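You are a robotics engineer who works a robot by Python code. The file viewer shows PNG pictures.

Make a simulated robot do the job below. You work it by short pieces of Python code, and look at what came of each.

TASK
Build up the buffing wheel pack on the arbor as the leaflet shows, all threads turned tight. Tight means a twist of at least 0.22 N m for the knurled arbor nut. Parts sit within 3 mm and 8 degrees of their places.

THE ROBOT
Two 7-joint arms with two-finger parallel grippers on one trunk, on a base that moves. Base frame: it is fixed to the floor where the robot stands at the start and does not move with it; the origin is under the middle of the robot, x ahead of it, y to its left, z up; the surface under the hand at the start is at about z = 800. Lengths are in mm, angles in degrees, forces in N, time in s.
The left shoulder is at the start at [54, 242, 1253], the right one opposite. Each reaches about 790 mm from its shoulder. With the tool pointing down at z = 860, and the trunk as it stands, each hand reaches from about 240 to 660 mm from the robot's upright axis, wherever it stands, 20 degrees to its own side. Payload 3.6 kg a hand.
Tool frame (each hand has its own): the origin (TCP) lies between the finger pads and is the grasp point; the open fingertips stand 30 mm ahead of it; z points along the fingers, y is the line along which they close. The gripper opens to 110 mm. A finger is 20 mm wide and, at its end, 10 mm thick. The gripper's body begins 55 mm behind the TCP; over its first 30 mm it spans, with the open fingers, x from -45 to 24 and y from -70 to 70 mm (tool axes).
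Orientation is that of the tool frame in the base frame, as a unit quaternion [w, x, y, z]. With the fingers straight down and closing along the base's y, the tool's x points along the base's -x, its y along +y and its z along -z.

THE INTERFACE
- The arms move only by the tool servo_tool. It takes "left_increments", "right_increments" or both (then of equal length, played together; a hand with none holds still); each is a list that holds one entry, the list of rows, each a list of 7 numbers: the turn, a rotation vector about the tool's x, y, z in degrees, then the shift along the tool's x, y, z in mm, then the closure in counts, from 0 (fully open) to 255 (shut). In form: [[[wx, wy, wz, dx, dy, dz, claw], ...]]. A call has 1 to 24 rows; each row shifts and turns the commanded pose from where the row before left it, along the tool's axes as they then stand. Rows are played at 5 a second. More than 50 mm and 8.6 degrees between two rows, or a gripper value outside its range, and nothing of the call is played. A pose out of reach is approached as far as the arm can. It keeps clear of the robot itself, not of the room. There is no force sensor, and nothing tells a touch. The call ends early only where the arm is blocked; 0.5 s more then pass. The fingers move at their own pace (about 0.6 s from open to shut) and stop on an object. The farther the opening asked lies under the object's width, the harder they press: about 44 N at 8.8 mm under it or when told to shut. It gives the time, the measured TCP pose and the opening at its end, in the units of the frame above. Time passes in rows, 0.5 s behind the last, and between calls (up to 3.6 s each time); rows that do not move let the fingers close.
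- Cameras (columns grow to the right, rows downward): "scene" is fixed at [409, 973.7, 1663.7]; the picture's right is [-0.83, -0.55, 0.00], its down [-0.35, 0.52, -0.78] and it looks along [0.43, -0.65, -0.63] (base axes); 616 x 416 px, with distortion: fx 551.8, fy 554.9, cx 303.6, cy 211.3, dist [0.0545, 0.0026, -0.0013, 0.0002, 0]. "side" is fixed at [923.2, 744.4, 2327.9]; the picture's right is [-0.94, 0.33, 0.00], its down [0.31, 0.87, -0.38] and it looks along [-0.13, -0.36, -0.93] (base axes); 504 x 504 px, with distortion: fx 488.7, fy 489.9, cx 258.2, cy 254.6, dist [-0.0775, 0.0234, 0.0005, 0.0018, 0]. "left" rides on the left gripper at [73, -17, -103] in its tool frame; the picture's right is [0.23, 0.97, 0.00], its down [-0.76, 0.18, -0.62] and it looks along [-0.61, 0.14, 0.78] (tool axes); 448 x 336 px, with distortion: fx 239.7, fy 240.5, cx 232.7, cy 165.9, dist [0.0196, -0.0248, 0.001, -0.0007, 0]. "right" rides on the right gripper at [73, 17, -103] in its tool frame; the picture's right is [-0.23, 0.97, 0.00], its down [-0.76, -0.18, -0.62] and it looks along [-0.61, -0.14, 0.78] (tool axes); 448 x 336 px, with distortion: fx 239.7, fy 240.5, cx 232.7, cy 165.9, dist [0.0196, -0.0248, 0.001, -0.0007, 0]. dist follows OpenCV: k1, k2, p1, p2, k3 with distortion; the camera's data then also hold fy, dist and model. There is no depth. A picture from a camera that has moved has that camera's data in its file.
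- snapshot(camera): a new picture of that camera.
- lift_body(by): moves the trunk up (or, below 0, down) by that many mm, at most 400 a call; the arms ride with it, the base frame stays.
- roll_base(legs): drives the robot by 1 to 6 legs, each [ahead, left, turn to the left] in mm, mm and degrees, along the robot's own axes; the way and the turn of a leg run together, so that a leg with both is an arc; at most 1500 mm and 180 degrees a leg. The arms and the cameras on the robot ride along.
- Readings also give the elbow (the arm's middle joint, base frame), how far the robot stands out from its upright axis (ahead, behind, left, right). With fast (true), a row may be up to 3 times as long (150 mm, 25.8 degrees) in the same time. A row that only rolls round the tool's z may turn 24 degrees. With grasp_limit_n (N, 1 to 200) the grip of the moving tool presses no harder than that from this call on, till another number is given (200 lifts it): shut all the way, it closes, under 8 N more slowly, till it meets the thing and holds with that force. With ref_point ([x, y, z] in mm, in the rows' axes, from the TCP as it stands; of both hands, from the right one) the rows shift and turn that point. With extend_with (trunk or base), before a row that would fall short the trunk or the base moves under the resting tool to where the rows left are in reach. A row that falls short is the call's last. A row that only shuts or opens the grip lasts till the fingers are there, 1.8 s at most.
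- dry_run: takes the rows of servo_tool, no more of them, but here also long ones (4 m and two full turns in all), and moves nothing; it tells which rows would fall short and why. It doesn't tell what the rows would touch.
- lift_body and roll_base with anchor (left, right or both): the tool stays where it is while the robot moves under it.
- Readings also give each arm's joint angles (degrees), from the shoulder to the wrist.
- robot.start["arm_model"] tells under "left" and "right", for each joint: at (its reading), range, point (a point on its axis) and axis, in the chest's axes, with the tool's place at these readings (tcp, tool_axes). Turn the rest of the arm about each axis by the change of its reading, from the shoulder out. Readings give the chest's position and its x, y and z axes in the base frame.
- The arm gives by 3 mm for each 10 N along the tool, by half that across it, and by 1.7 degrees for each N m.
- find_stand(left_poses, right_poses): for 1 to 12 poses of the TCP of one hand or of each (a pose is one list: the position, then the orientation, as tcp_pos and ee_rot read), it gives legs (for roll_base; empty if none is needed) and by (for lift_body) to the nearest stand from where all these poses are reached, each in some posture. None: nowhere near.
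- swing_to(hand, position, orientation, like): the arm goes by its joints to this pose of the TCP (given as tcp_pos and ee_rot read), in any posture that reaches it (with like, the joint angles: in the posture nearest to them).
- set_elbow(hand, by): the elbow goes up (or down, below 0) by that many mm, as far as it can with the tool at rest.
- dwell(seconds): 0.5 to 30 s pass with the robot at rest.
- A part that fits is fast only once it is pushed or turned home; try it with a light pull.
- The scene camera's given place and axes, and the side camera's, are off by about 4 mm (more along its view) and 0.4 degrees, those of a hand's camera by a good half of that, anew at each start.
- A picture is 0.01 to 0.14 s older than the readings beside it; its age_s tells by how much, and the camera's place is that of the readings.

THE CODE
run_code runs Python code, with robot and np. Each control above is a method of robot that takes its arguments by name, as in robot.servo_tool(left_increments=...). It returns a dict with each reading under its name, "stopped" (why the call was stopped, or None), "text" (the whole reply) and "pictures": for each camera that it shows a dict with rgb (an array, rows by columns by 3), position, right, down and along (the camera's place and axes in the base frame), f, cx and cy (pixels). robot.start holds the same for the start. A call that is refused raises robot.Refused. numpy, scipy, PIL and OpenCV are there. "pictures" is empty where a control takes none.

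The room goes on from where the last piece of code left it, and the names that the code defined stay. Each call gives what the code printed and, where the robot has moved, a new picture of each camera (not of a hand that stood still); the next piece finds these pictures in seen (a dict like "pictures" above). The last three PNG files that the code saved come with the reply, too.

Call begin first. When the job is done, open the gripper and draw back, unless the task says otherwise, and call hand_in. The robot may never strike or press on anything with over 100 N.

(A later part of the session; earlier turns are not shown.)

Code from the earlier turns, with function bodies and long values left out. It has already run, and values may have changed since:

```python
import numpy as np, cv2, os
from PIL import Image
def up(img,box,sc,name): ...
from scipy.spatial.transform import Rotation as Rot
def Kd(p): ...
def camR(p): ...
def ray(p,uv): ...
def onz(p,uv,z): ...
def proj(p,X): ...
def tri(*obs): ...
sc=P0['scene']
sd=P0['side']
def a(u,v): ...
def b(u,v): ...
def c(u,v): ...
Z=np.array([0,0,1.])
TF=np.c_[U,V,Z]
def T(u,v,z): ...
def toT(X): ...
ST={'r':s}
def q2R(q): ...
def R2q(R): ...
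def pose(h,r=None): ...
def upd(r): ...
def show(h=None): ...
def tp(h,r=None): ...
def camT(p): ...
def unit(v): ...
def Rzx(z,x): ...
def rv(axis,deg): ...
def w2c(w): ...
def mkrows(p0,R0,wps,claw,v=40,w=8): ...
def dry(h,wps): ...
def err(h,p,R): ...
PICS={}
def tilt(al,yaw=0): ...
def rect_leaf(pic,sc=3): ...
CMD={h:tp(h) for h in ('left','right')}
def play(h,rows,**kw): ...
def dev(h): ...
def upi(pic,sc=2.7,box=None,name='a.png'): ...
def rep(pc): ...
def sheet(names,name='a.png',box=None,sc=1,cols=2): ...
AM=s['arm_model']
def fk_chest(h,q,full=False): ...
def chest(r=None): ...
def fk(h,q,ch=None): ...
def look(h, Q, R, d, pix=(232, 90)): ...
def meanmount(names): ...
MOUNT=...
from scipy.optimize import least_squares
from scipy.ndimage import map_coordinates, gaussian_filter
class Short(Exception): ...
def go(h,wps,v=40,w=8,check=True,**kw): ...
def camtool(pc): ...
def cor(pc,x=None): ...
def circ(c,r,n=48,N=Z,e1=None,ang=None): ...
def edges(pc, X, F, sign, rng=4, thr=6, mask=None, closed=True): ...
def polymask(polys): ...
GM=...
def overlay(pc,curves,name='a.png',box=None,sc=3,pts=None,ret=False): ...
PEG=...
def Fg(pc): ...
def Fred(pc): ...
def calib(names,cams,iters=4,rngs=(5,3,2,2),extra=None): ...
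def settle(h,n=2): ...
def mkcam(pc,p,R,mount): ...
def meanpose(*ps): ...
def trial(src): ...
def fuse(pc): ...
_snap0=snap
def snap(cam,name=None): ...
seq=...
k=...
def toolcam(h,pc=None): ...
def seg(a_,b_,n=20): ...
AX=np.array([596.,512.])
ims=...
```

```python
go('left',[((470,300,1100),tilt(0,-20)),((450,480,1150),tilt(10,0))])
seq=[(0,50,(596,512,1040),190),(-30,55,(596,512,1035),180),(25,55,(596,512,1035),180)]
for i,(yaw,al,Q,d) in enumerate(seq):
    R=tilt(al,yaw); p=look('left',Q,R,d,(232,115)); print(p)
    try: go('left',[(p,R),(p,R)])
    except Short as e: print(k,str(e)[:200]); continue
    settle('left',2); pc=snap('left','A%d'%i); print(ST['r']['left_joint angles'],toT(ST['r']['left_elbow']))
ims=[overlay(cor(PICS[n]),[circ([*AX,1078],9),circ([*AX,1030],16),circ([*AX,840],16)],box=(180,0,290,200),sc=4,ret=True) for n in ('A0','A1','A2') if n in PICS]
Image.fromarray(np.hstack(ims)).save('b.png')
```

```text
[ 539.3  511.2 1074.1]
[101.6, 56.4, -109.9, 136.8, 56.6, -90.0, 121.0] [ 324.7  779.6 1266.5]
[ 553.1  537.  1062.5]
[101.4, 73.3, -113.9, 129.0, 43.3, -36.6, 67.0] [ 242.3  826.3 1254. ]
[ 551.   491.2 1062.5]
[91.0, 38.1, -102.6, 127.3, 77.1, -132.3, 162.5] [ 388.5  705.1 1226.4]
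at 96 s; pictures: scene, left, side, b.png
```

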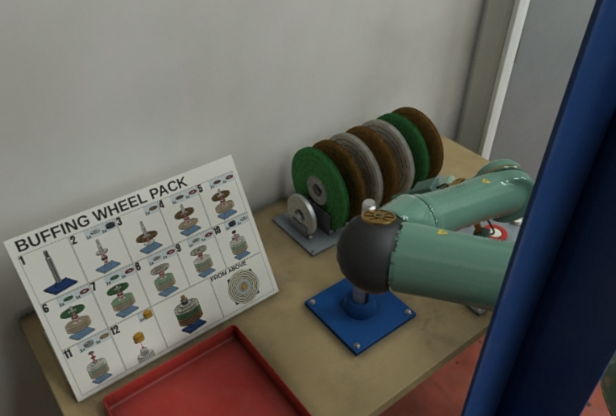

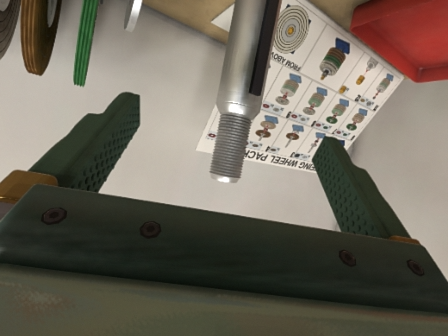

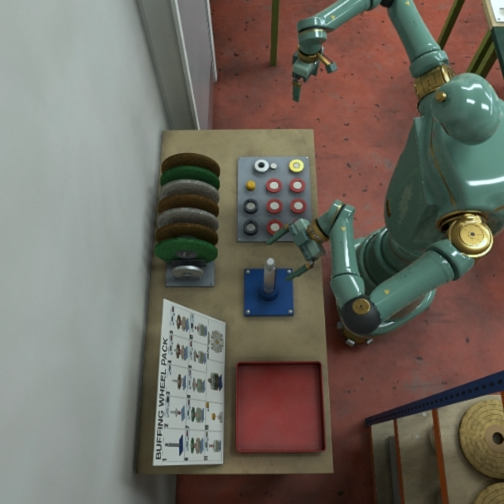

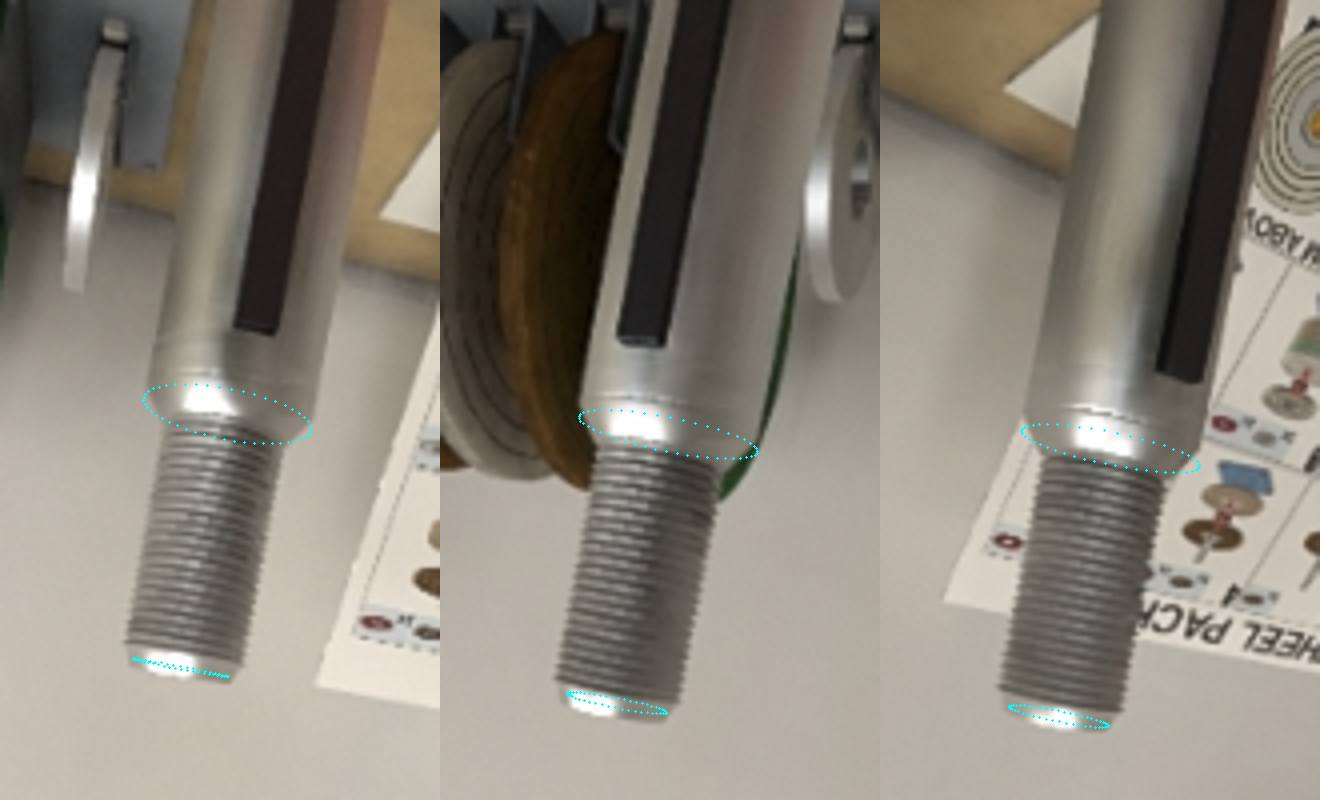

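```python
def Fl(pc): return pc['rgb'].astype(float).mean(2)
def cgrad_edges(pc,X,rng=3,thr=6,mask=None,closed=True):
    best=None
    for ch in range(3):
        pass
    uv=proj(pc,X); t=np.roll(uv,-1,0)-np.roll(uv,1,0) if closed else np.gradient(uv,axis=0)
    nrm=np.c_[t[:,1],-t[:,0]]; nrm/=np.linalg.norm(nrm,axis=1)[:,None]
    ss=np.arange(-rng,rng+.01,.25); P_=uv[:,None,:]+ss[None,:,None]*nrm[:,None,:]; g=0
    for ch in range(3):
        prof=map_coordinates(pc['rgb'][...,ch].astype(float),[P_[...,1],P_[...,0]],order=3,mode='nearest')
        g=g+(np.gradient(gaussian_filter(prof,(0,1.5)),axis=1)*4)**2
    g=np.sqrt(g/3); j=g.argmax(1); ok=(j>0)&(j<len(ss)-1); j=np.clip(j,1,len(ss)-2); i=np.arange(len(j))
    gm,g0,gp=g[i,j-1],g[i,j],g[i,j+1]; off=ss[j]+.25*.5*(gm-gp)/np.minimum(gm-2*g0+gp,-1e-6)
    e=uv+np.clip(off,-rng,rng)[:,None]*nrm; H,W=pc['rgb'].shape[:2]
    ok&=(g0>thr)&(e[:,0]>2)&(e[:,0]<W-3)&(e[:,1]>2)&(e[:,1]<H-3)
    if mask is not None: ok&=~mask[np.clip(e[:,1].round().astype(int),0,H-1),np.clip(e[:,0].round().astype(int),0,W-1)]
    return e,nrm,ok
def sil(cp,c,r,z0,z1,side,n=14):
    d=cp['position'][:2]-np.array(c[:2]); D=np.linalg.norm(d); a_=np.arctan2(d[1],d[0])+side*np.arccos(r/D)
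    q=np.array(c[:2])+r*np.array([np.cos(a_),np.sin(a_)]); return seg([*q,z0],[*q,z1],n)
x=np.array([596,512,1079,9,16,11.])
topv=['arb0','L0','L1','L2','L3','L4','L5','L6','L7']; sidev=['A0','A1','A2','L7','arb0','L0']
def curves(x,n):
    cp=cor(PICS[n]); out=[]
    if n in topv: out.append((circ([x[0],x[1],x[2]],x[3],24),True))
    if n in sidev:
        for sd_ in (-1,1):
            out.append((sil(cp,x,x[4],900,1020,sd_),False))
            if n[0]=='A': out.append((sil(cp,x,x[5],1040,1074,sd_,10),False))
    return cp,out
allv=sorted(set(topv+sidev))
for it,rg in enumerate((3,2,1.5)):
    O={n:[cgrad_edges(curves(x,n)[0],X,rg,5,GM['left'],cl) for X,cl in curves(x,n)[1]] for n in allv}
    def res(x,sep=False):
        out={}
        for n in allv:
            cp,cs=curves(x,n); out[n]=np.concatenate([((proj(cp,X)-e)*nr).sum(1)[ok] for (X,cl),(e,nr,ok) in zip(cs,O[n])])
        return out if sep else np.concatenate(list(out.values()))
    so=least_squares(res,x,loss='soft_l1',f_scale=.5); x=so.x; print(np.round(x,2).tolist(),np.sqrt(np.mean(so.fun**2)))
AX=x[:2].copy(); ZT=x[2]
ims=[overlay(curves(x,n)[0],[X for X,_ in curves(x,n)[1]],box=(180,40,290,160),sc=4,ret=True) for n in ('L1','L4','L5','L6')]
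ims2=[overlay(curves(x,n)[0],[X for X,_ in curves(x,n)[1]],box=(180,50,290,190),sc=4,ret=True) for n in ('L7','A0','A1','A2')]
Image.fromarray(np.vstack([np.hstack(ims),np.hstack(ims2)])).save('a.png')
def unroll(pc,c,r,a0,a1,z0,z1,sc=8):
    cp=cor(pc); aa=np.radians(np.linspace(a0,a1,int(np.radians(a1-a0)*r*sc))); zz=np.linspace(z1,z0,int((z1-z0)*sc))
    A,Zz=np.meshgrid(aa,zz); X=np.stack([c[0]+r*np.cos(A),c[1]+r*np.sin(A),Zz],-1)
    uv=proj(cp,X.reshape(-1,3)).reshape(*A.shape,2).astype(np.float32); return cv2.remap(pc['rgb'],uv[...,0],uv[...,1],cv2.INTER_CUBIC)
def planeimg(pc,o,e1,e2,w,h,sc=8,docor=True):
    cp=cor(pc) if docor else pc; a_,b_=np.meshgrid(np.linspace(-w/2,w/2,int(w*sc)+1),np.linspace(h/2,-h/2,int(h*sc)+1))
    X=np.array(o)+a_[...,None]*np.array(e1)+b_[...,None]*np.array(e2)
    uv=proj(cp,X.reshape(-1,3)).reshape(*a_.shape,2).astype(np.float32); return cv2.remap(pc['rgb'],uv[...,0],uv[...,1],cv2.INTER_CUBIC)
def grid(im,sc=8,step=10):
    im=im.copy(); H,W=im.shape[:2]
    for k in range(-20,21):
        for j in range(-20,21):
            cv2.drawMarker(im,(int(W//2+k*step*sc),int(H//2+j*step*sc)),(0,255,255) if (k or j) else (255,0,255),cv2.MARKER_CROSS,5 if (k or j) else 11,1)
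    return im
ims=[grid(planeimg(PICS[n],[AX[0]-19,AX[1],1020],[0,-1,0],[0,0,1],50,100)) for n in ('A0','A1','A2','L7')]
Image.fromarray(np.hstack(ims)).save('b.png')
```

```text
[596.31, 511.85, 1079.39, 9.61, 15.99, 11.15] 0.7063202417748266
[596.36, 511.88, 1079.59, 9.52, 15.97, 11.12] 0.5295602552418827
[596.35, 511.88, 1079.68, 9.48, 15.97, 11.14] 0.4481304135796217
at 96 s; pictures: a.png, b.png
```

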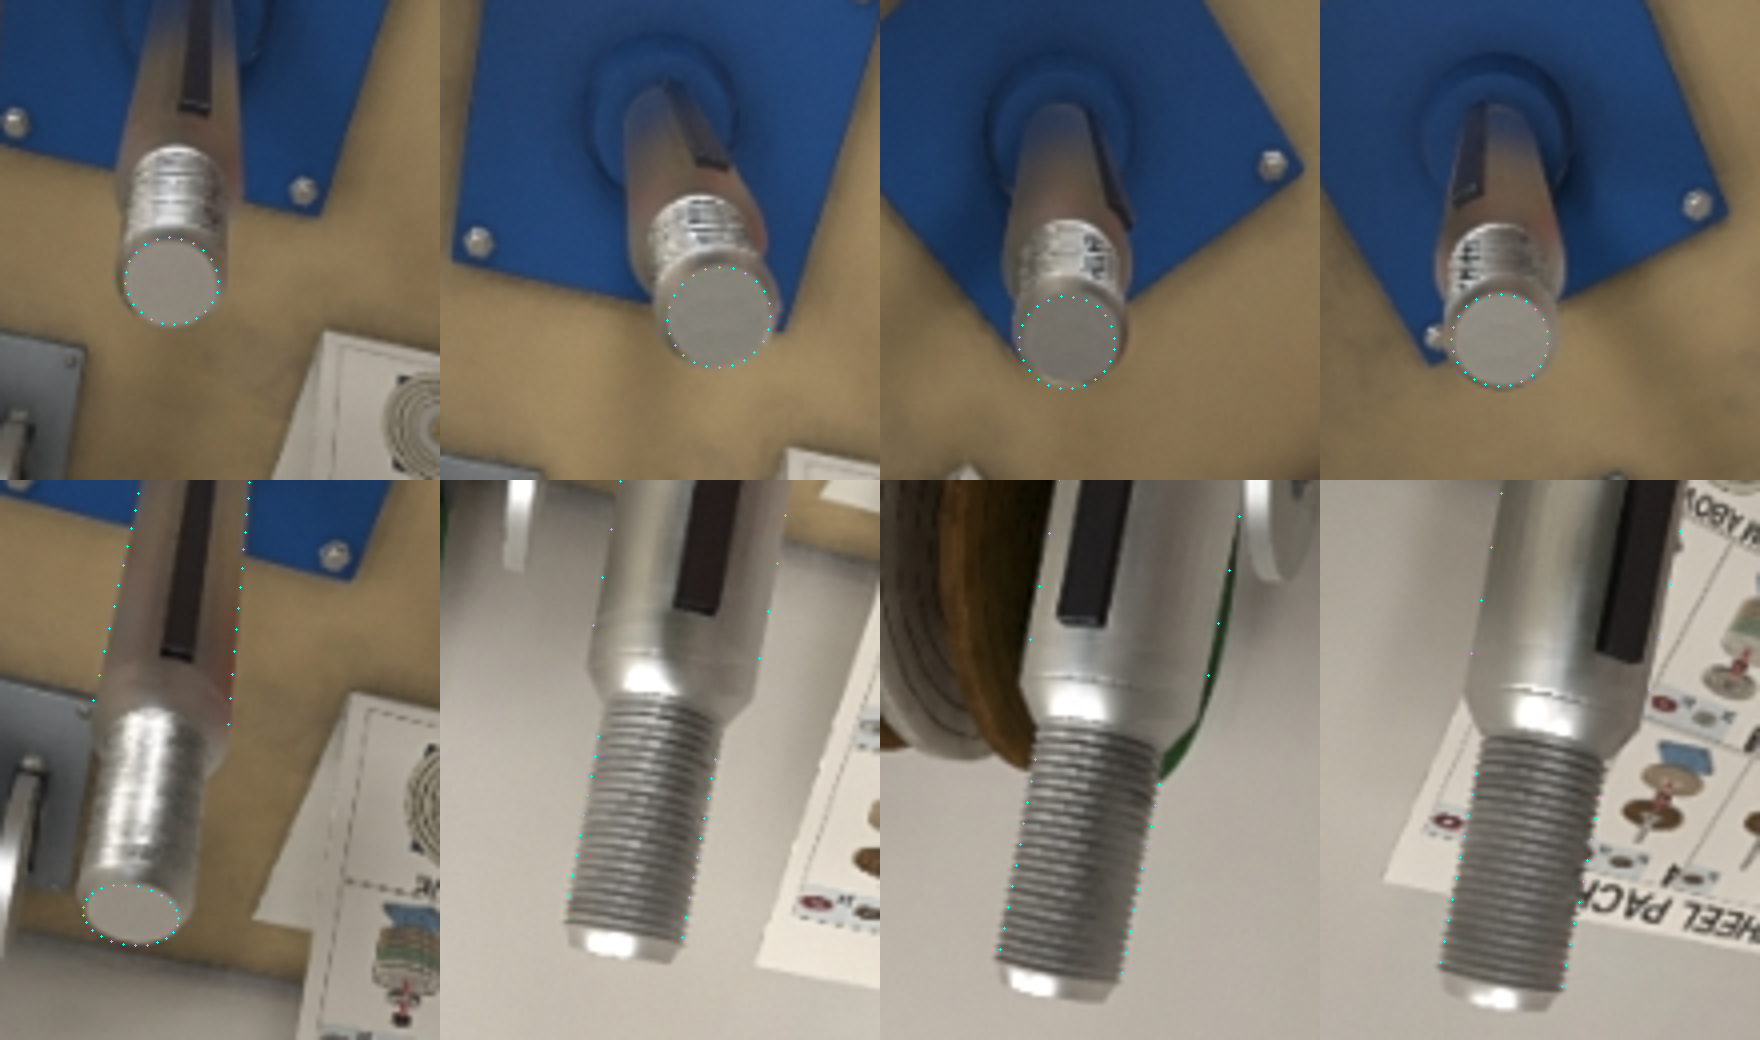

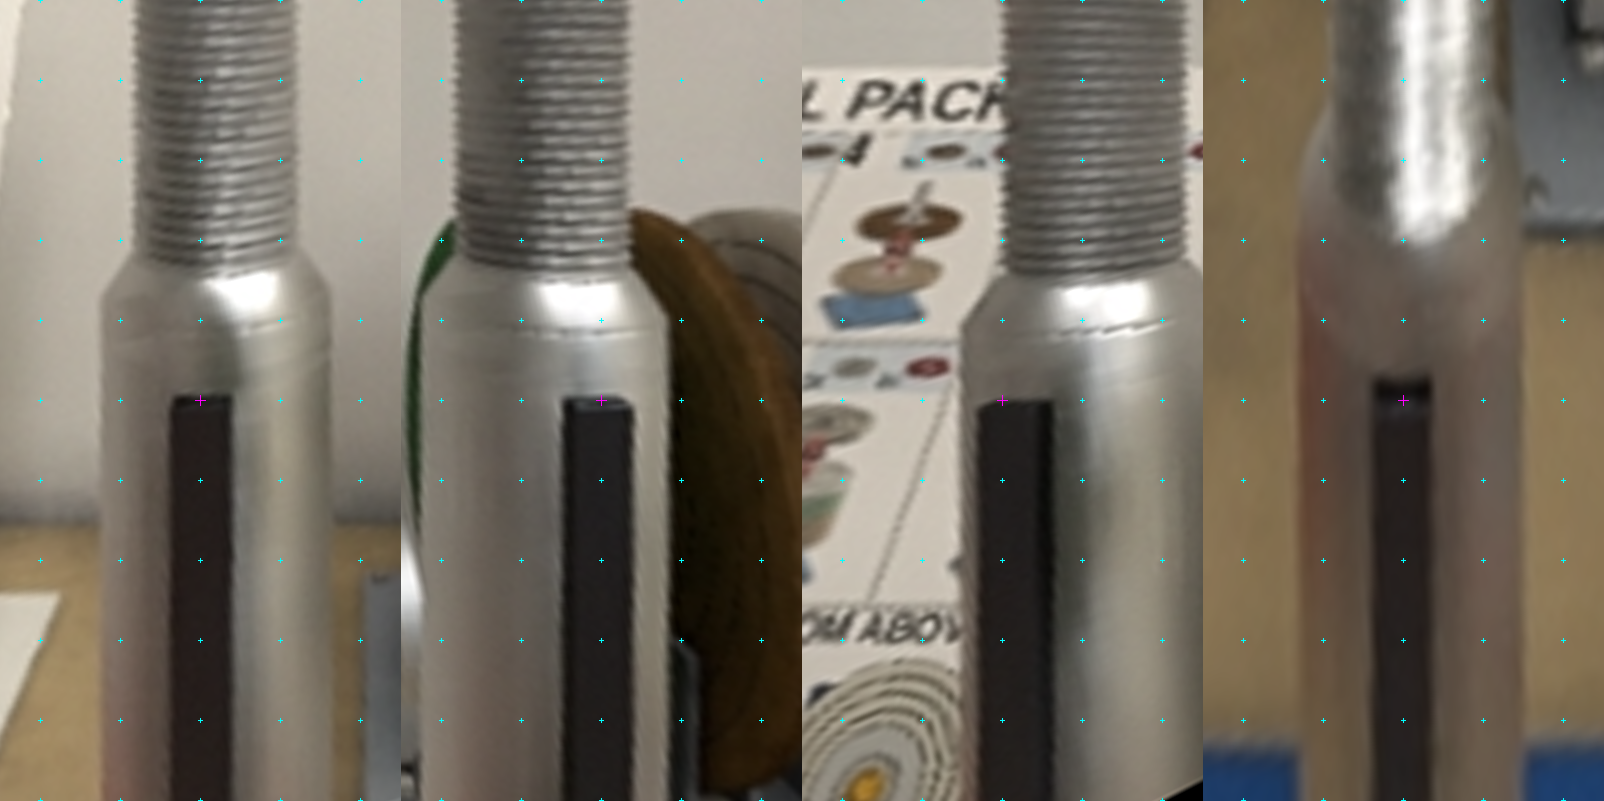

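```python
go('left',[((480,480,1120),tilt(35,15)),((450,480,1200),tilt(0,0))]); show('left')
TV=['R%d'%i for i in range(16)]+['L%d'%i for i in range(8,14)]
def infov(cp,X):
    Y=(X-cp['position'])@camR(cp); return Y[:,2].min()>40 and np.abs(Y[:,:2]/Y[:,2:]).max()<1.3
def fitcirc(names,c,r,rngs=(4,2.5,1.5),F=None,sign=0,thr=6,far=False,fixr=False,fixz=False,verbose=True,minn=10,masks=GM):
    x=np.r_[c,r].astype(float)
    for rg in rngs:
        O=[]
        for n in names:
            pc=PICS[n] if isinstance(n,str) else n; cp=cor(pc); X=circ(x[:3],x[3],48)
            if not infov(cp,X): continue
            m=masks.get(pc['cam']) if masks else None
            e,nr,ok=edges(cp,X,F(pc),sign,rg,thr,m) if F else cgrad_edges(cp,X,rg,thr,m)
            if far: ok&=(((X-x[:3])*(X-cp['position']))[:,:2].sum(1)*far>0)
            if ok.sum()>=minn: O.append((cp,e,nr,ok))
        def res(y):
            return np.concatenate([((proj(cp,circ(y[:3],y[3],48))-e)*nr).sum(1)[ok] for cp,e,nr,ok in O]+[[(y[3]-r)*(100 if fixr else .01),(y[2]-c[2])*(100 if fixz else .01)]])
        so=least_squares(res,x,loss='soft_l1',f_scale=.5); x=so.x
    if verbose: print(np.round(x,2).tolist(),len(O),len(so.fun),round(float(np.sqrt(np.mean(so.fun**2))),2))
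    return x
RING={}
for k_ in PEG: print(k_,end=' '); RING[k_]=fitcirc(TV,PEG[k_],28,F=Fred,sign=-1,far=1,thr=8)
print('washer'); RING['w']=fitcirc(TV,[490,38,820],25,far=1)
print('b1'); RING['b1']=fitcirc(TV,[655,285,830],25,far=1,thr=4)
print('b2'); RING['b2']=fitcirc(TV,[655,203,830],25,far=1,thr=4)
print('nut'); RING['n']=fitcirc(TV,[615,42,832],25,far=1)
print('cap'); RING['c']=fitcirc(TV,[655,121,830],14,far=1)
def topimg(pc,c,w=70,sc=5): return planeimg(pc,c[:3],[0,-1,0],[1,0,0],w,w,sc)
def bestviews(c,n=3,names=TV):
    sc_=[]
    for nm in names:
        cp=cor(PICS[nm]); X=circ(c[:3],20,12)
        if not infov(cp,X): continue
        uv=proj(cp,X).round().astype(int)
        if (uv<0).any() or (uv[:,0]>447).any() or (uv[:,1]>335).any() or GM[cp['cam']][uv[:,1],uv[:,0]].any(): continue
        d=cp['position']-c[:3]; sc_.append((np.linalg.norm(d)/unit(d)[2]**3,nm))
    return [nm for _,nm in sorted(sc_)[:n]]
rows_=[]
for k_ in ('b1','b2','n','w','c'):
    v_=bestviews(RING[k_],3); v_+=[v_[-1]]*(3-len(v_))
    rows_.append(np.vstack([grid(topimg(PICS[nm],RING[k_]),5) for nm in v_]))
Image.fromarray(np.hstack(rows_)).save('a.png')
Image.fromarray(np.hstack([np.vstack([grid(topimg(PICS[nm],RING[k_],60),5) for nm in bestviews(RING[k_],2)]) for k_ in PEG])).save('b.png')
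```

```text
left T [ 452.8  477.9 1200.4] x [-1.0, -0.005, -0.002] z [0.002, 0.002, -1.0] w 110.0 J [113.9, 46.5, -85.0, 118.2, 153.7, -124.4, 118.1] elb [ 349.4  743.6 1332.9]
base [ 74.3 296.1] -19.6 chest [ 105.4  294.2 1256.6] t 97.8 stopped None
r1 [572.08, 284.44, 821.85, 27.99] 18 417 0.4
r2 [489.15, 284.0, 821.73, 28.0] 16 409 0.41
r3 [572.42, 202.52, 821.77, 27.9] 20 683 0.37
r4 [489.49, 202.02, 821.93, 27.91] 22 620 0.36
r5 [572.71, 120.39, 821.95, 27.82] 21 534 0.34
r6 [489.85, 120.06, 821.9, 27.89] 19 462 0.29
washer
[490.21, 37.82, 820.6, 25.85] 11 206 0.24
b1
[655.09, 284.88, 827.64, 26.06] 13 248 0.4
b2
[655.51, 202.68, 827.31, 26.0] 13 287 0.51
nut
[616.93, 41.81, 827.47, 25.29] 4 57 0.46
cap
[655.29, 118.76, 831.08, 13.16] 9 187 0.53
at 98 s; pictures: scene, left, side, a.png, b.png
```

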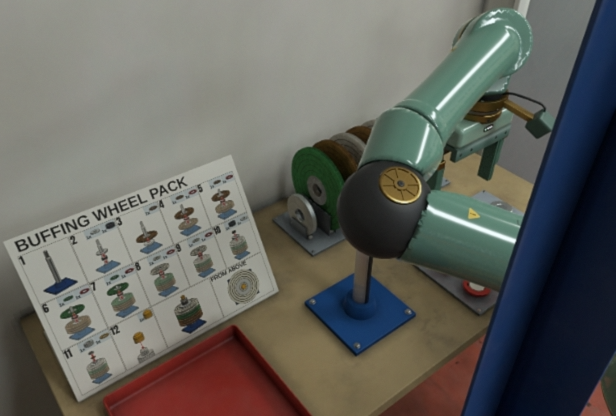

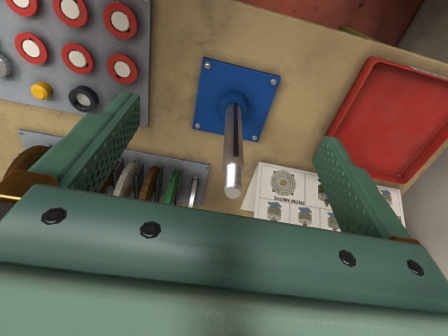

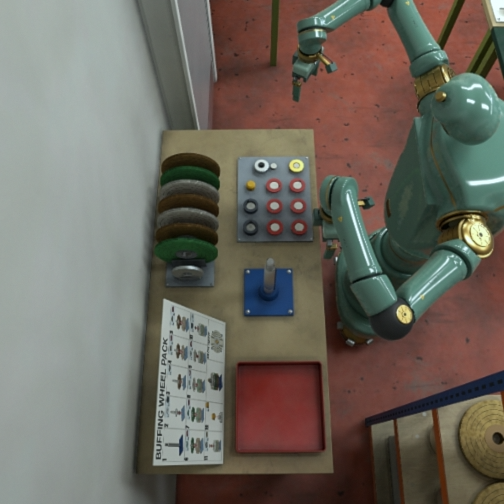

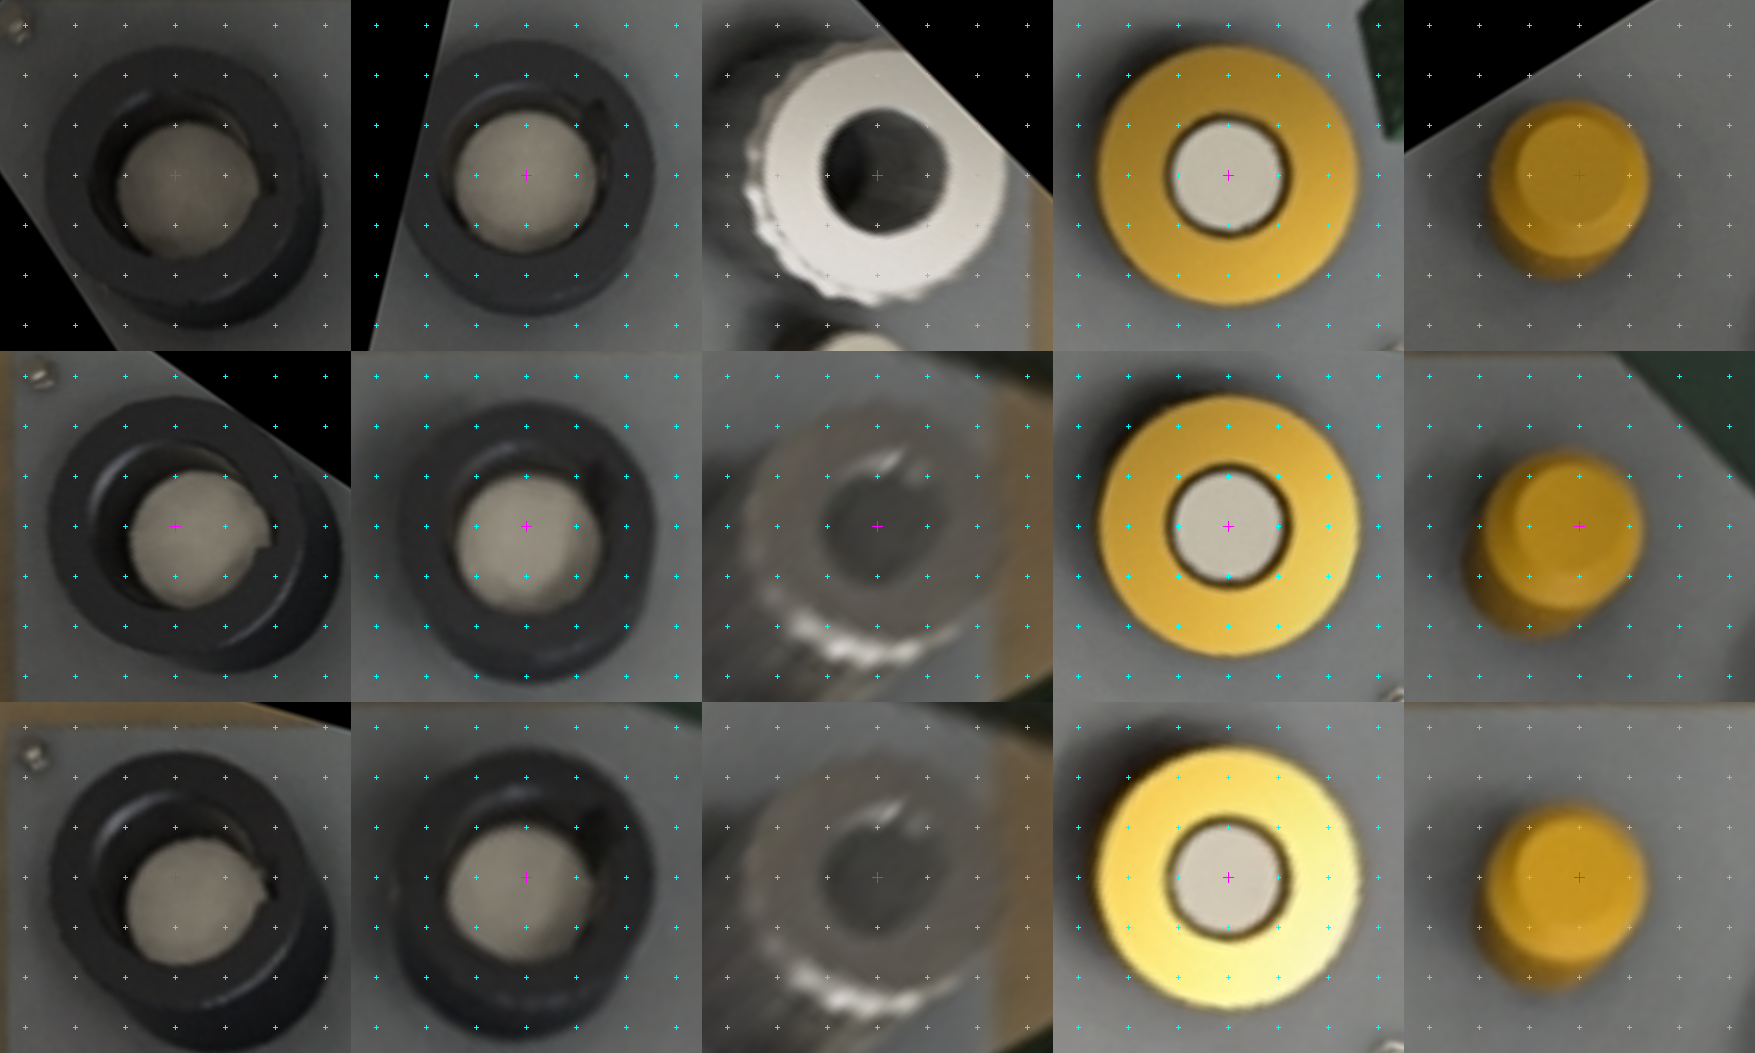

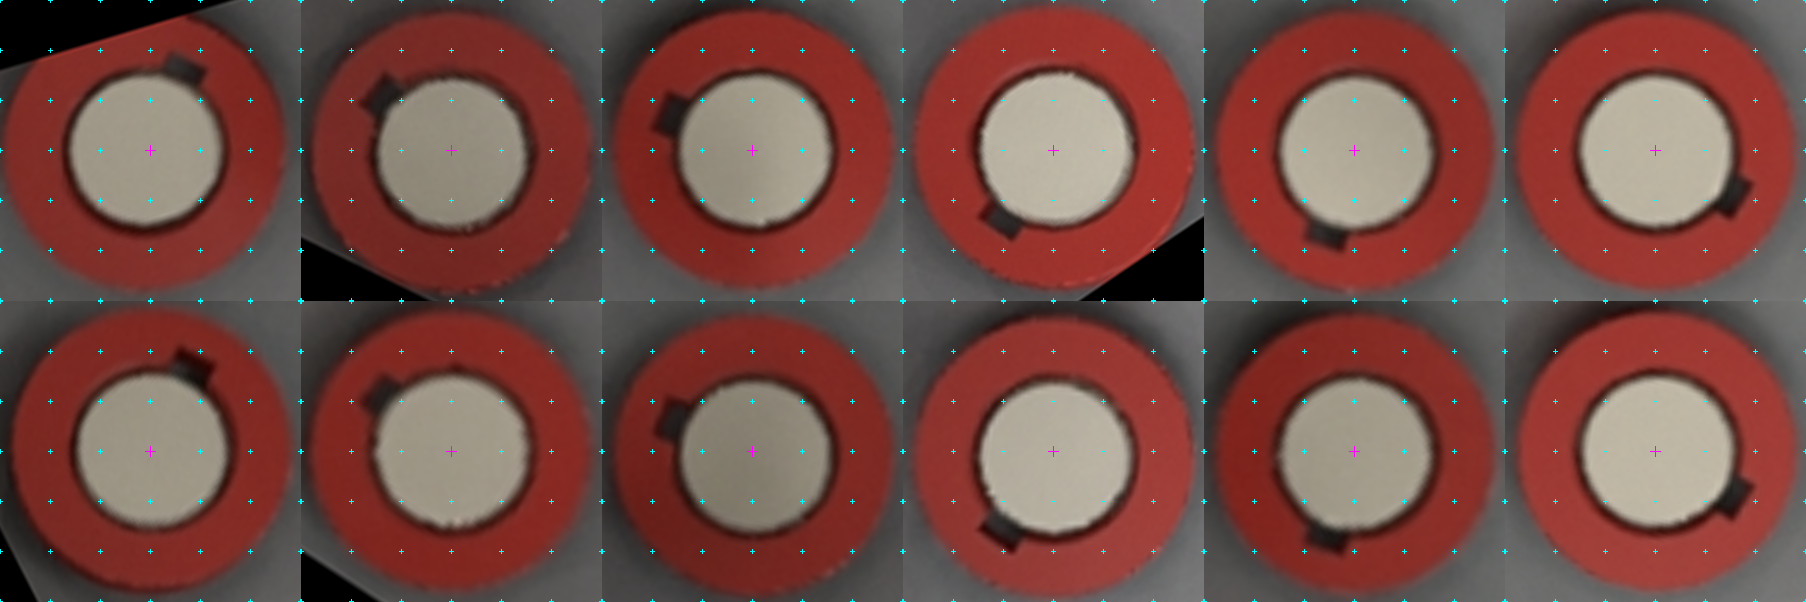

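```python
LIM={h:np.array(AM[h]['range']) for h in AM}
_AMc={h:(np.array([unit(a_) for a_ in AM[h]['axis']]),np.array(AM[h]['point']),np.array(AM[h]['at']),np.array(AM[h]['tcp']),fk_chest(h,AM[h]['at'])[1]) for h in AM}
def rod(a_,t):
    K=np.array([[0,-a_[2],a_[1]],[a_[2],0,-a_[0]],[-a_[1],a_[0],0]]); return np.eye(3)+np.sin(t)*K+(1-np.cos(t))*K@K
def fk(h,q,ch=None):
    c0,C=ch or chest(); A0,P0_,at,tcp,Rt=_AMc[h]; R=C.copy(); t=c0.copy(); P=np.zeros((7,3));A=np.zeros((7,3))
    for i in range(7):
        P[i]=R@P0_[i]+t; A[i]=R@A0[i]; Ri=rod(A0[i],np.radians(q[i]-at[i])); t=t+R@(P0_[i]-Ri@P0_[i]); R=R@Ri
    return R@tcp+t,R@Rt,P,A
def ik(h,p,R,q0,ch=None,it=60,center=0.0):
    q=np.array(q0,float); lo,hi=LIM[h].T
    for _ in range(it):
        pp,RR,P,A=fk(h,q,ch); e=np.r_[(p-pp)/200,Rot.from_matrix(R@RR.T).as_rotvec()]
        if np.linalg.norm(e)<1e-3 and not center: break
        J=np.vstack([np.cross(A,pp-P).T/200,A.T]); Ji=J.T@np.linalg.inv(J@J.T+1e-3*np.eye(6)); dq=Ji@e
        if center:
            x_=(q-(lo+hi)/2)/((hi-lo)/2); dq+=(np.eye(7)-Ji@J)@(-center*x_**5)
        dq=np.degrees(dq); dq*=min(1,20/np.abs(dq).max()); q=np.clip(q+dq,lo,hi)
    pp,RR,P,A=fk(h,q,ch); return q,np.linalg.norm(np.r_[(p-pp),100*Rot.from_matrix(R@RR.T).as_rotvec()]),P[3]
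def standch(u,v,dz=0,hd=0):
    Rz=rv(Z,hd); return np.array([u,v,1254+dz])+Rz@np.array([31,-1,0]),Rz@rv([0,1,0],5.4)
rng_=np.random.default_rng(0)
def sols(h,p,R,ch=None,n=24,center=.3):
    out=[]; lo,hi=LIM[h].T
    for i in range(n):
        q0=np.array([90,30,-90,90,0,0,0.])+np.r_[rng_.normal(0,20,4),rng_.uniform(-150,150,3)]
        q,e,el=ik(h,np.array(p,float),R,q0,ch,40,center); q,e,el=ik(h,np.array(p,float),R,q,ch,10)
        if e<1 and not any(np.abs(q-o[0]).max()<35 for o in out): out.append((q,np.minimum(q-lo,hi-q).min(),el))
    return sorted(out,key=lambda o:-o[1])
def ps(lbl,h,p,R,ch=None,n=3):
    print(lbl)
    for q,m,el in sols(h,p,R,ch)[:n]: print('    ',np.round(q).astype(int),'m',round(m),'elb',np.round(el).astype(int))
S1=standch(170,200)
def gp(G,R,zg=22): return np.array(G,float)-R[:,2]*zg
for ps_ in (-90,-45,0):
    ps(f'vert {ps_}','left',gp([*AX,1010],tilt(0,ps_+180)),tilt(0,ps_+180),S1)
    ps(f'tilt hi {ps_}','left',gp([*AX,1010],tilt(-65,ps_+180)),tilt(-65,ps_+180),S1)
    ps(f'tilt lo {ps_}','left',gp([*AX,850],tilt(-65,ps_+180)),tilt(-65,ps_+180),S1)
for k_,yaw in (('b1',178),('r4',54),('r6',150),('w',90)):
    ps(k_,'left',gp(RING[k_][:3],tilt(0,yaw)),tilt(0,yaw),S1)
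```

```text
vert -90
     [  99   63 -100  112 -122  100  -72] m 32 elb [ 385  707 1257]
     [ 104   63 -107  112  120  -96  168] m 4 elb [ 387  706 1270]
     [  54   55  -42  112  126 -139 -172] m 0 elb [ 380  685 1139]
tilt hi -90
     [  45   70  -52   84  -64   90 -123] m 49 elb [ 315  726 1166]
     [  26   59  -19   84  158 -104  127] m 6 elb [ 307  703 1104]
tilt lo -90
     [  39   53  -56   57  -70   94 -145] m 27 elb [ 349  674 1087]
     [  25   38  -12   57  143 -117  112] m 21 elb [ 331  628 1027]
     [  74   52 -127   57 -149  -85   65] m 15 elb [ 411  672 1159]
vert -45
     [  98   64  -99  112 -122  101  -27] m 32 elb [ 385  707 1255]
     [  73   62  -69  112  121 -117 -138] m 32 elb [ 381  704 1199]
tilt hi -45
     [ -18  101  -17  120 -129  -20   31] m 24 elb [ 267  748 1290]
     [  58   93  -86  120   -6   15 -114] m 24 elb [ 234  754 1245]
     [ 114    5  139  120  -23 -126   54] m 8 elb [ 520  485 1331]
tilt lo -45
     [   0   65  -33   96  -29   24 -119] m 48 elb [ 231  716 1103]
     [-11  41   1  96 118 -48 114] m 46 elb [ 182  646 1019]
     [  54   73 -103   96 -125  -30   20] m 39 elb [ 304  731 1169]
vert 0
     [ 100   63 -101  112 -121   99   18] m 32 elb [ 386  707 1260]
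     [  88   64  -86  112  120 -107  -97] m 32 elb [ 383  708 1232]
tilt hi 0
     [ 53  83 -87 142 143  72  78] m 2 elb [ 272  746 1207]
     [ 18  81 -50 142 146  70  72] m 2 elb [ 255  745 1185]
     [  0 -21  30 142  48 -87 170] m 2 elb [218 345 954]
tilt lo 0
     [ 30  66 -83 116 -24 -66 -49] m 28 elb [ 289  713 1113]
     [ 25  65 -77 116 120  64  94] m 28 elb [ 280  712 1108]
     [-14 -13  24 116  50 -45 144] m 10 elb [146 381 954]
b1
     [ 65  18 -83  76  92 -96 -94] m 41 elb [ 486  511 1101]
     [  81   17 -109   76 -120   76   40] m 38 elb [ 515  504 1167]
     [ 41   6 -41  76 163 126  -8] m 1 elb [ 421  453 1012]
r4
     [  82    8 -118  103 -133   76  -44] m 29 elb [ 521  458 1166]
     [   2  -21  -28  103   33 -140  130] m 2 elb [232 315 966]
r6
     [  59   -1  -93   88   87 -105  -86] m 22 elb [ 470  407 1066]
     [  79   -6 -115   88 -129   79   48] m 17 elb [ 512  383 1154]
     [ 20 -15 -49  88 129 139 -32] m 8 elb [313 340 970]
w
     [  58  -17  -92   67   85 -103 -152] m 6 elb [ 449  321 1074]
     [  74  -20 -112   67 -127   82  -20] m 3 elb [ 480  307 1140]
at 98 s; pictures: none, as the robot has not moved
```

```python
sdT=camT(sd); scT=camT(sc)
print([onz(sdT,uv,0) for uv in [(274,65),(440,55),(452,214)]], onz(sdT,(386,200),1000), onz(sdT,(336,280),50))
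def base():
    b_=ST['r']['robot x, y, heading']; return np.r_[toT([b_[0],b_[1],0])[:2],b_[2]+19.3]
def resync():
    for h in CMD: CMD[h]=tp(h)
def drive(u,v,hd=0):
    b0=base(); d=rv(Z,-b0[2])@np.array([u-b0[0],v-b0[1],0]); 
    r=upd(robot.roll_base(legs=[[float(d[0]),float(d[1]),float(hd-b0[2])]])); resync(); print('base',base(),r['stopped'])
drive(170,200); show()
```

```text
[array([  518.8, -1215.3,     0. ]), array([ -535.9, -1307.7,     0. ]), array([-423.6, -178.7,    0. ])] [ 227.   282.6 1000. ] [237.7 210.5  50. ]
base [169.1 199.7  -0.1] None
left T [ 550.   383.2 1200.5] x [-1.0, -0.011, -0.001] z [0.001, 0.004, -1.0] w 110.0 J [113.8, 46.4, -85.0, 118.2, 153.6, -124.4, 118.2] elb [ 446.2  647.1 1332.2]
right T [ 579.9 -152.7 1152.3] x [-0.868, 0.496, 0.005] z [-0.006, 0.001, -1.0] w 109.9 J [138.5, 65.6, -125.9, 112.0, -107.1, 107.0, -143.7] elb [ 341.3 -322.4 1341.9]
base [169.1 199.7] -19.4 chest [ 203.6  197.3 1255. ] t 99.9 stopped None
at 100 s; pictures: scene, right, left, side
```

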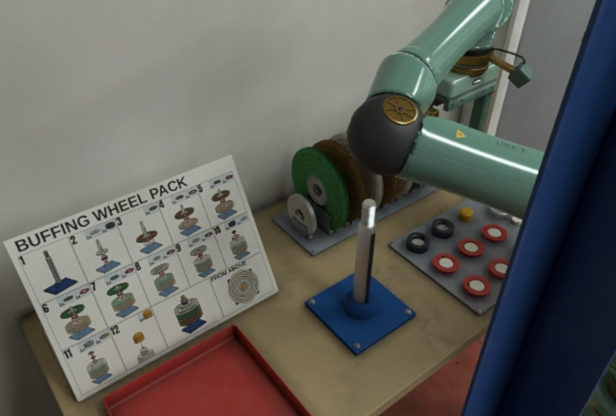

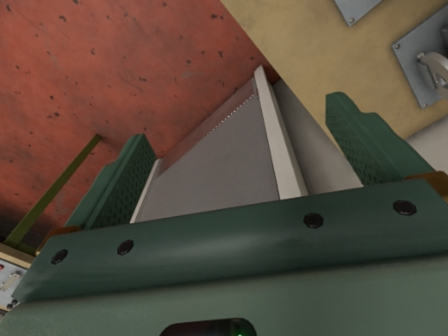

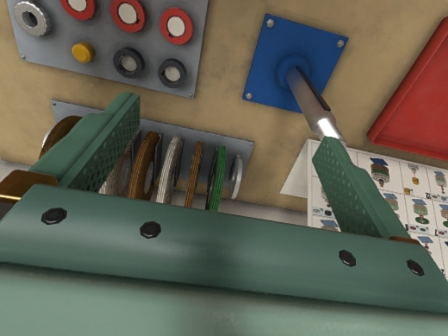

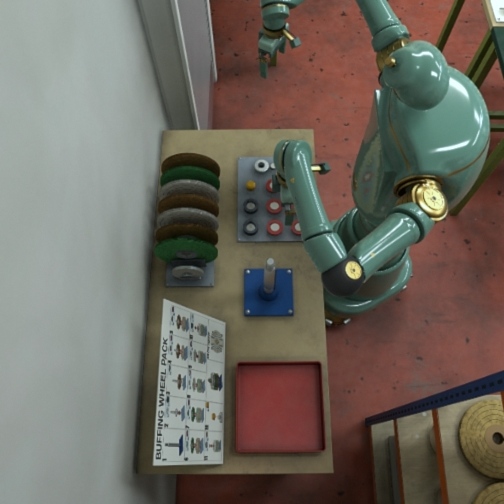

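```python
def swing(h,p,R,like=None):
    kw={} if like is None else {'like':[float(a_) for a_ in like]}
    r=upd(robot.swing_to(hand=h,position=[float(a_) for a_ in TF@np.array(p,float)],orientation=R2q(TF@R),**kw))
    if r.get('stopped'): print('STOPPED',r['stopped']); CMD[h]=tp(h)
    else: CMD[h]=(np.array(p,float),R)
    print('swing dev',dev(h),ST['r'][h+'_joint angles'])
go('left',[((560,350,1220),tilt(0))])
p=np.array([560,330,1200.]);R=tilt(0,180)
q,e,el=ik('left',p,R,[110,40,-100,100,-110,110,20],center=.2); print(q,e,el)
swing('left',p,R,q); show('left')
go('left',[((560,330,1080),R)])
Rr=tilt(50,90); pr=look('right',(570,330,1170),Rr,300,(232,110)); print(pr)
ps('eye','right',pr,Rr)
```

```text
[ 123.7   36.3  -97.8  113.  -100.7  109.3   40. ] 0.004949147194830297 [ 460.5  601.7 1378.6]
swing dev (array([ 0.6, -1.1,  0.5]), [-0.11, -0.02, -0.04]) [124.2, 36.2, -97.6, 113.0, -100.3, 109.4, 40.0]
left T [ 560.6  328.9 1200.5] x [1.0, -0.001, 0.0] z [0.0, -0.002, -1.0] w 110.0 J [124.2, 36.2, -97.6, 113.0, -100.3, 109.4, 40.0] elb [ 460.8  605.  1380.1]
base [168.9 199.9] -19.4 chest [ 203.3  199.3 1253.7] t 107.0 stopped None
[ 557.1  168.  1237.9]
eye
     [ 128   44 -107  119  -55   46  136] m 25 elb [ 434 -239 1375]
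     [  75   32  -43  119 -110   95  143] m 25 elb [ 488 -192 1178]
     [ 90  41 -61 119 130 -76   9] m 25 elb [ 475 -228 1240]
at 108 s; pictures: scene, left, side
```

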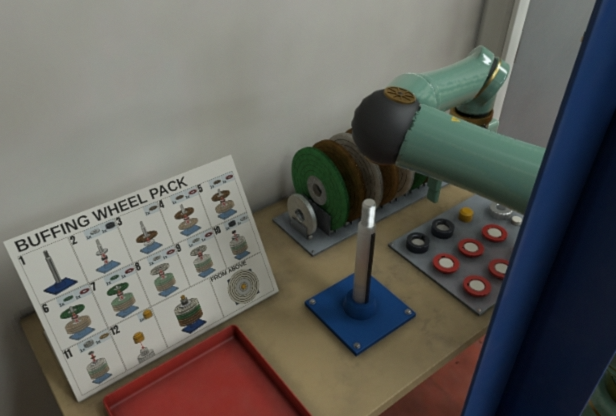

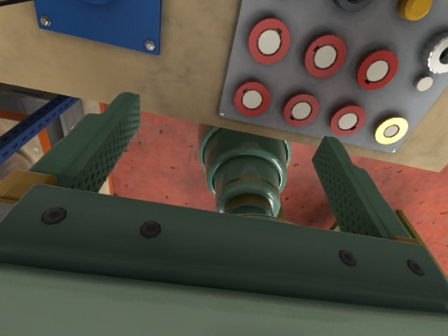

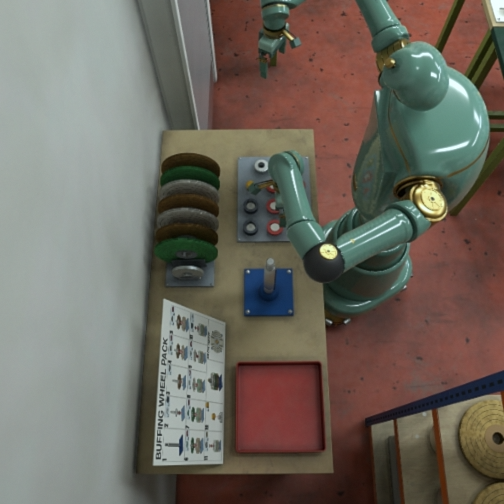

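```python
go('right',[((560,-120,1230),CMD['right'][1])])
p=np.array([560,-20,1240.])
q,e,el=ik('right',p,Rr,[100,41,-70,119,130,-76,9],center=.2); print(q,e,el)
swing('right',p,Rr,q)
go('right',[(pr+[0,0,-10],Rr),(pr+[0,0,-10],Rr)]); show('right')
pc=snap('right','G0'); pl,Rl=tp('left')
a1=grid(planeimg(pc,pl+Rl@[0,0,-90],Rl[:,0],-Rl[:,2],260,300,3),3)
go('left',[((560,330,1080),tilt(0,270)),((560,330,1080),tilt(0,270),w2c(30))]); settle('left')
pc=snap('right','G1'); pl,Rl=tp('left'); show('left')
a2=grid(planeimg(pc,pl+Rl@[0,0,-90],Rl[:,1],-Rl[:,2],260,300,3),3)
Image.fromarray(np.hstack([a1,a2])).save('a.png')
```

```text
[ 71.7  65.8 -38.9 114.1 156.5 -98.5  -8. ] 0.027806344294561264 [ 363.8 -319.4 1214.7]
swing dev (array([ 0.4,  0.2, -0.4]), [0.22, 0.06, 0.0]) [72.2, 66.3, -40.0, 114.4, 156.5, -97.6, -8.8]
right T [ 558.1  167.6 1226.8] x [0.001, -0.642, -0.767] z [-0.001, 0.767, -0.642] w 109.9 J [80.2, 37.2, -52.1, 119.1, 126.9, -84.8, 14.3] elb [ 481.5 -210.4 1203.7]
base [168.9 199.9] -19.4 chest [ 203.7  199.6 1254.9] t 116.0 stopped None
left T [ 559.9  329.9 1080.6] x [-0.003, 1.0, -0.006] z [0.001, -0.006, -1.0] w 29.7 J [101.0, 38.1, -93.0, 119.0, -119.8, 106.8, 137.0] elb [ 483.1  613.2 1278.3]
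base [168.9 199.9] -19.4 chest [ 203.8  200.  1254.9] t 120.0 stopped None
at 120 s; pictures: scene, right, left, side, a.png
```

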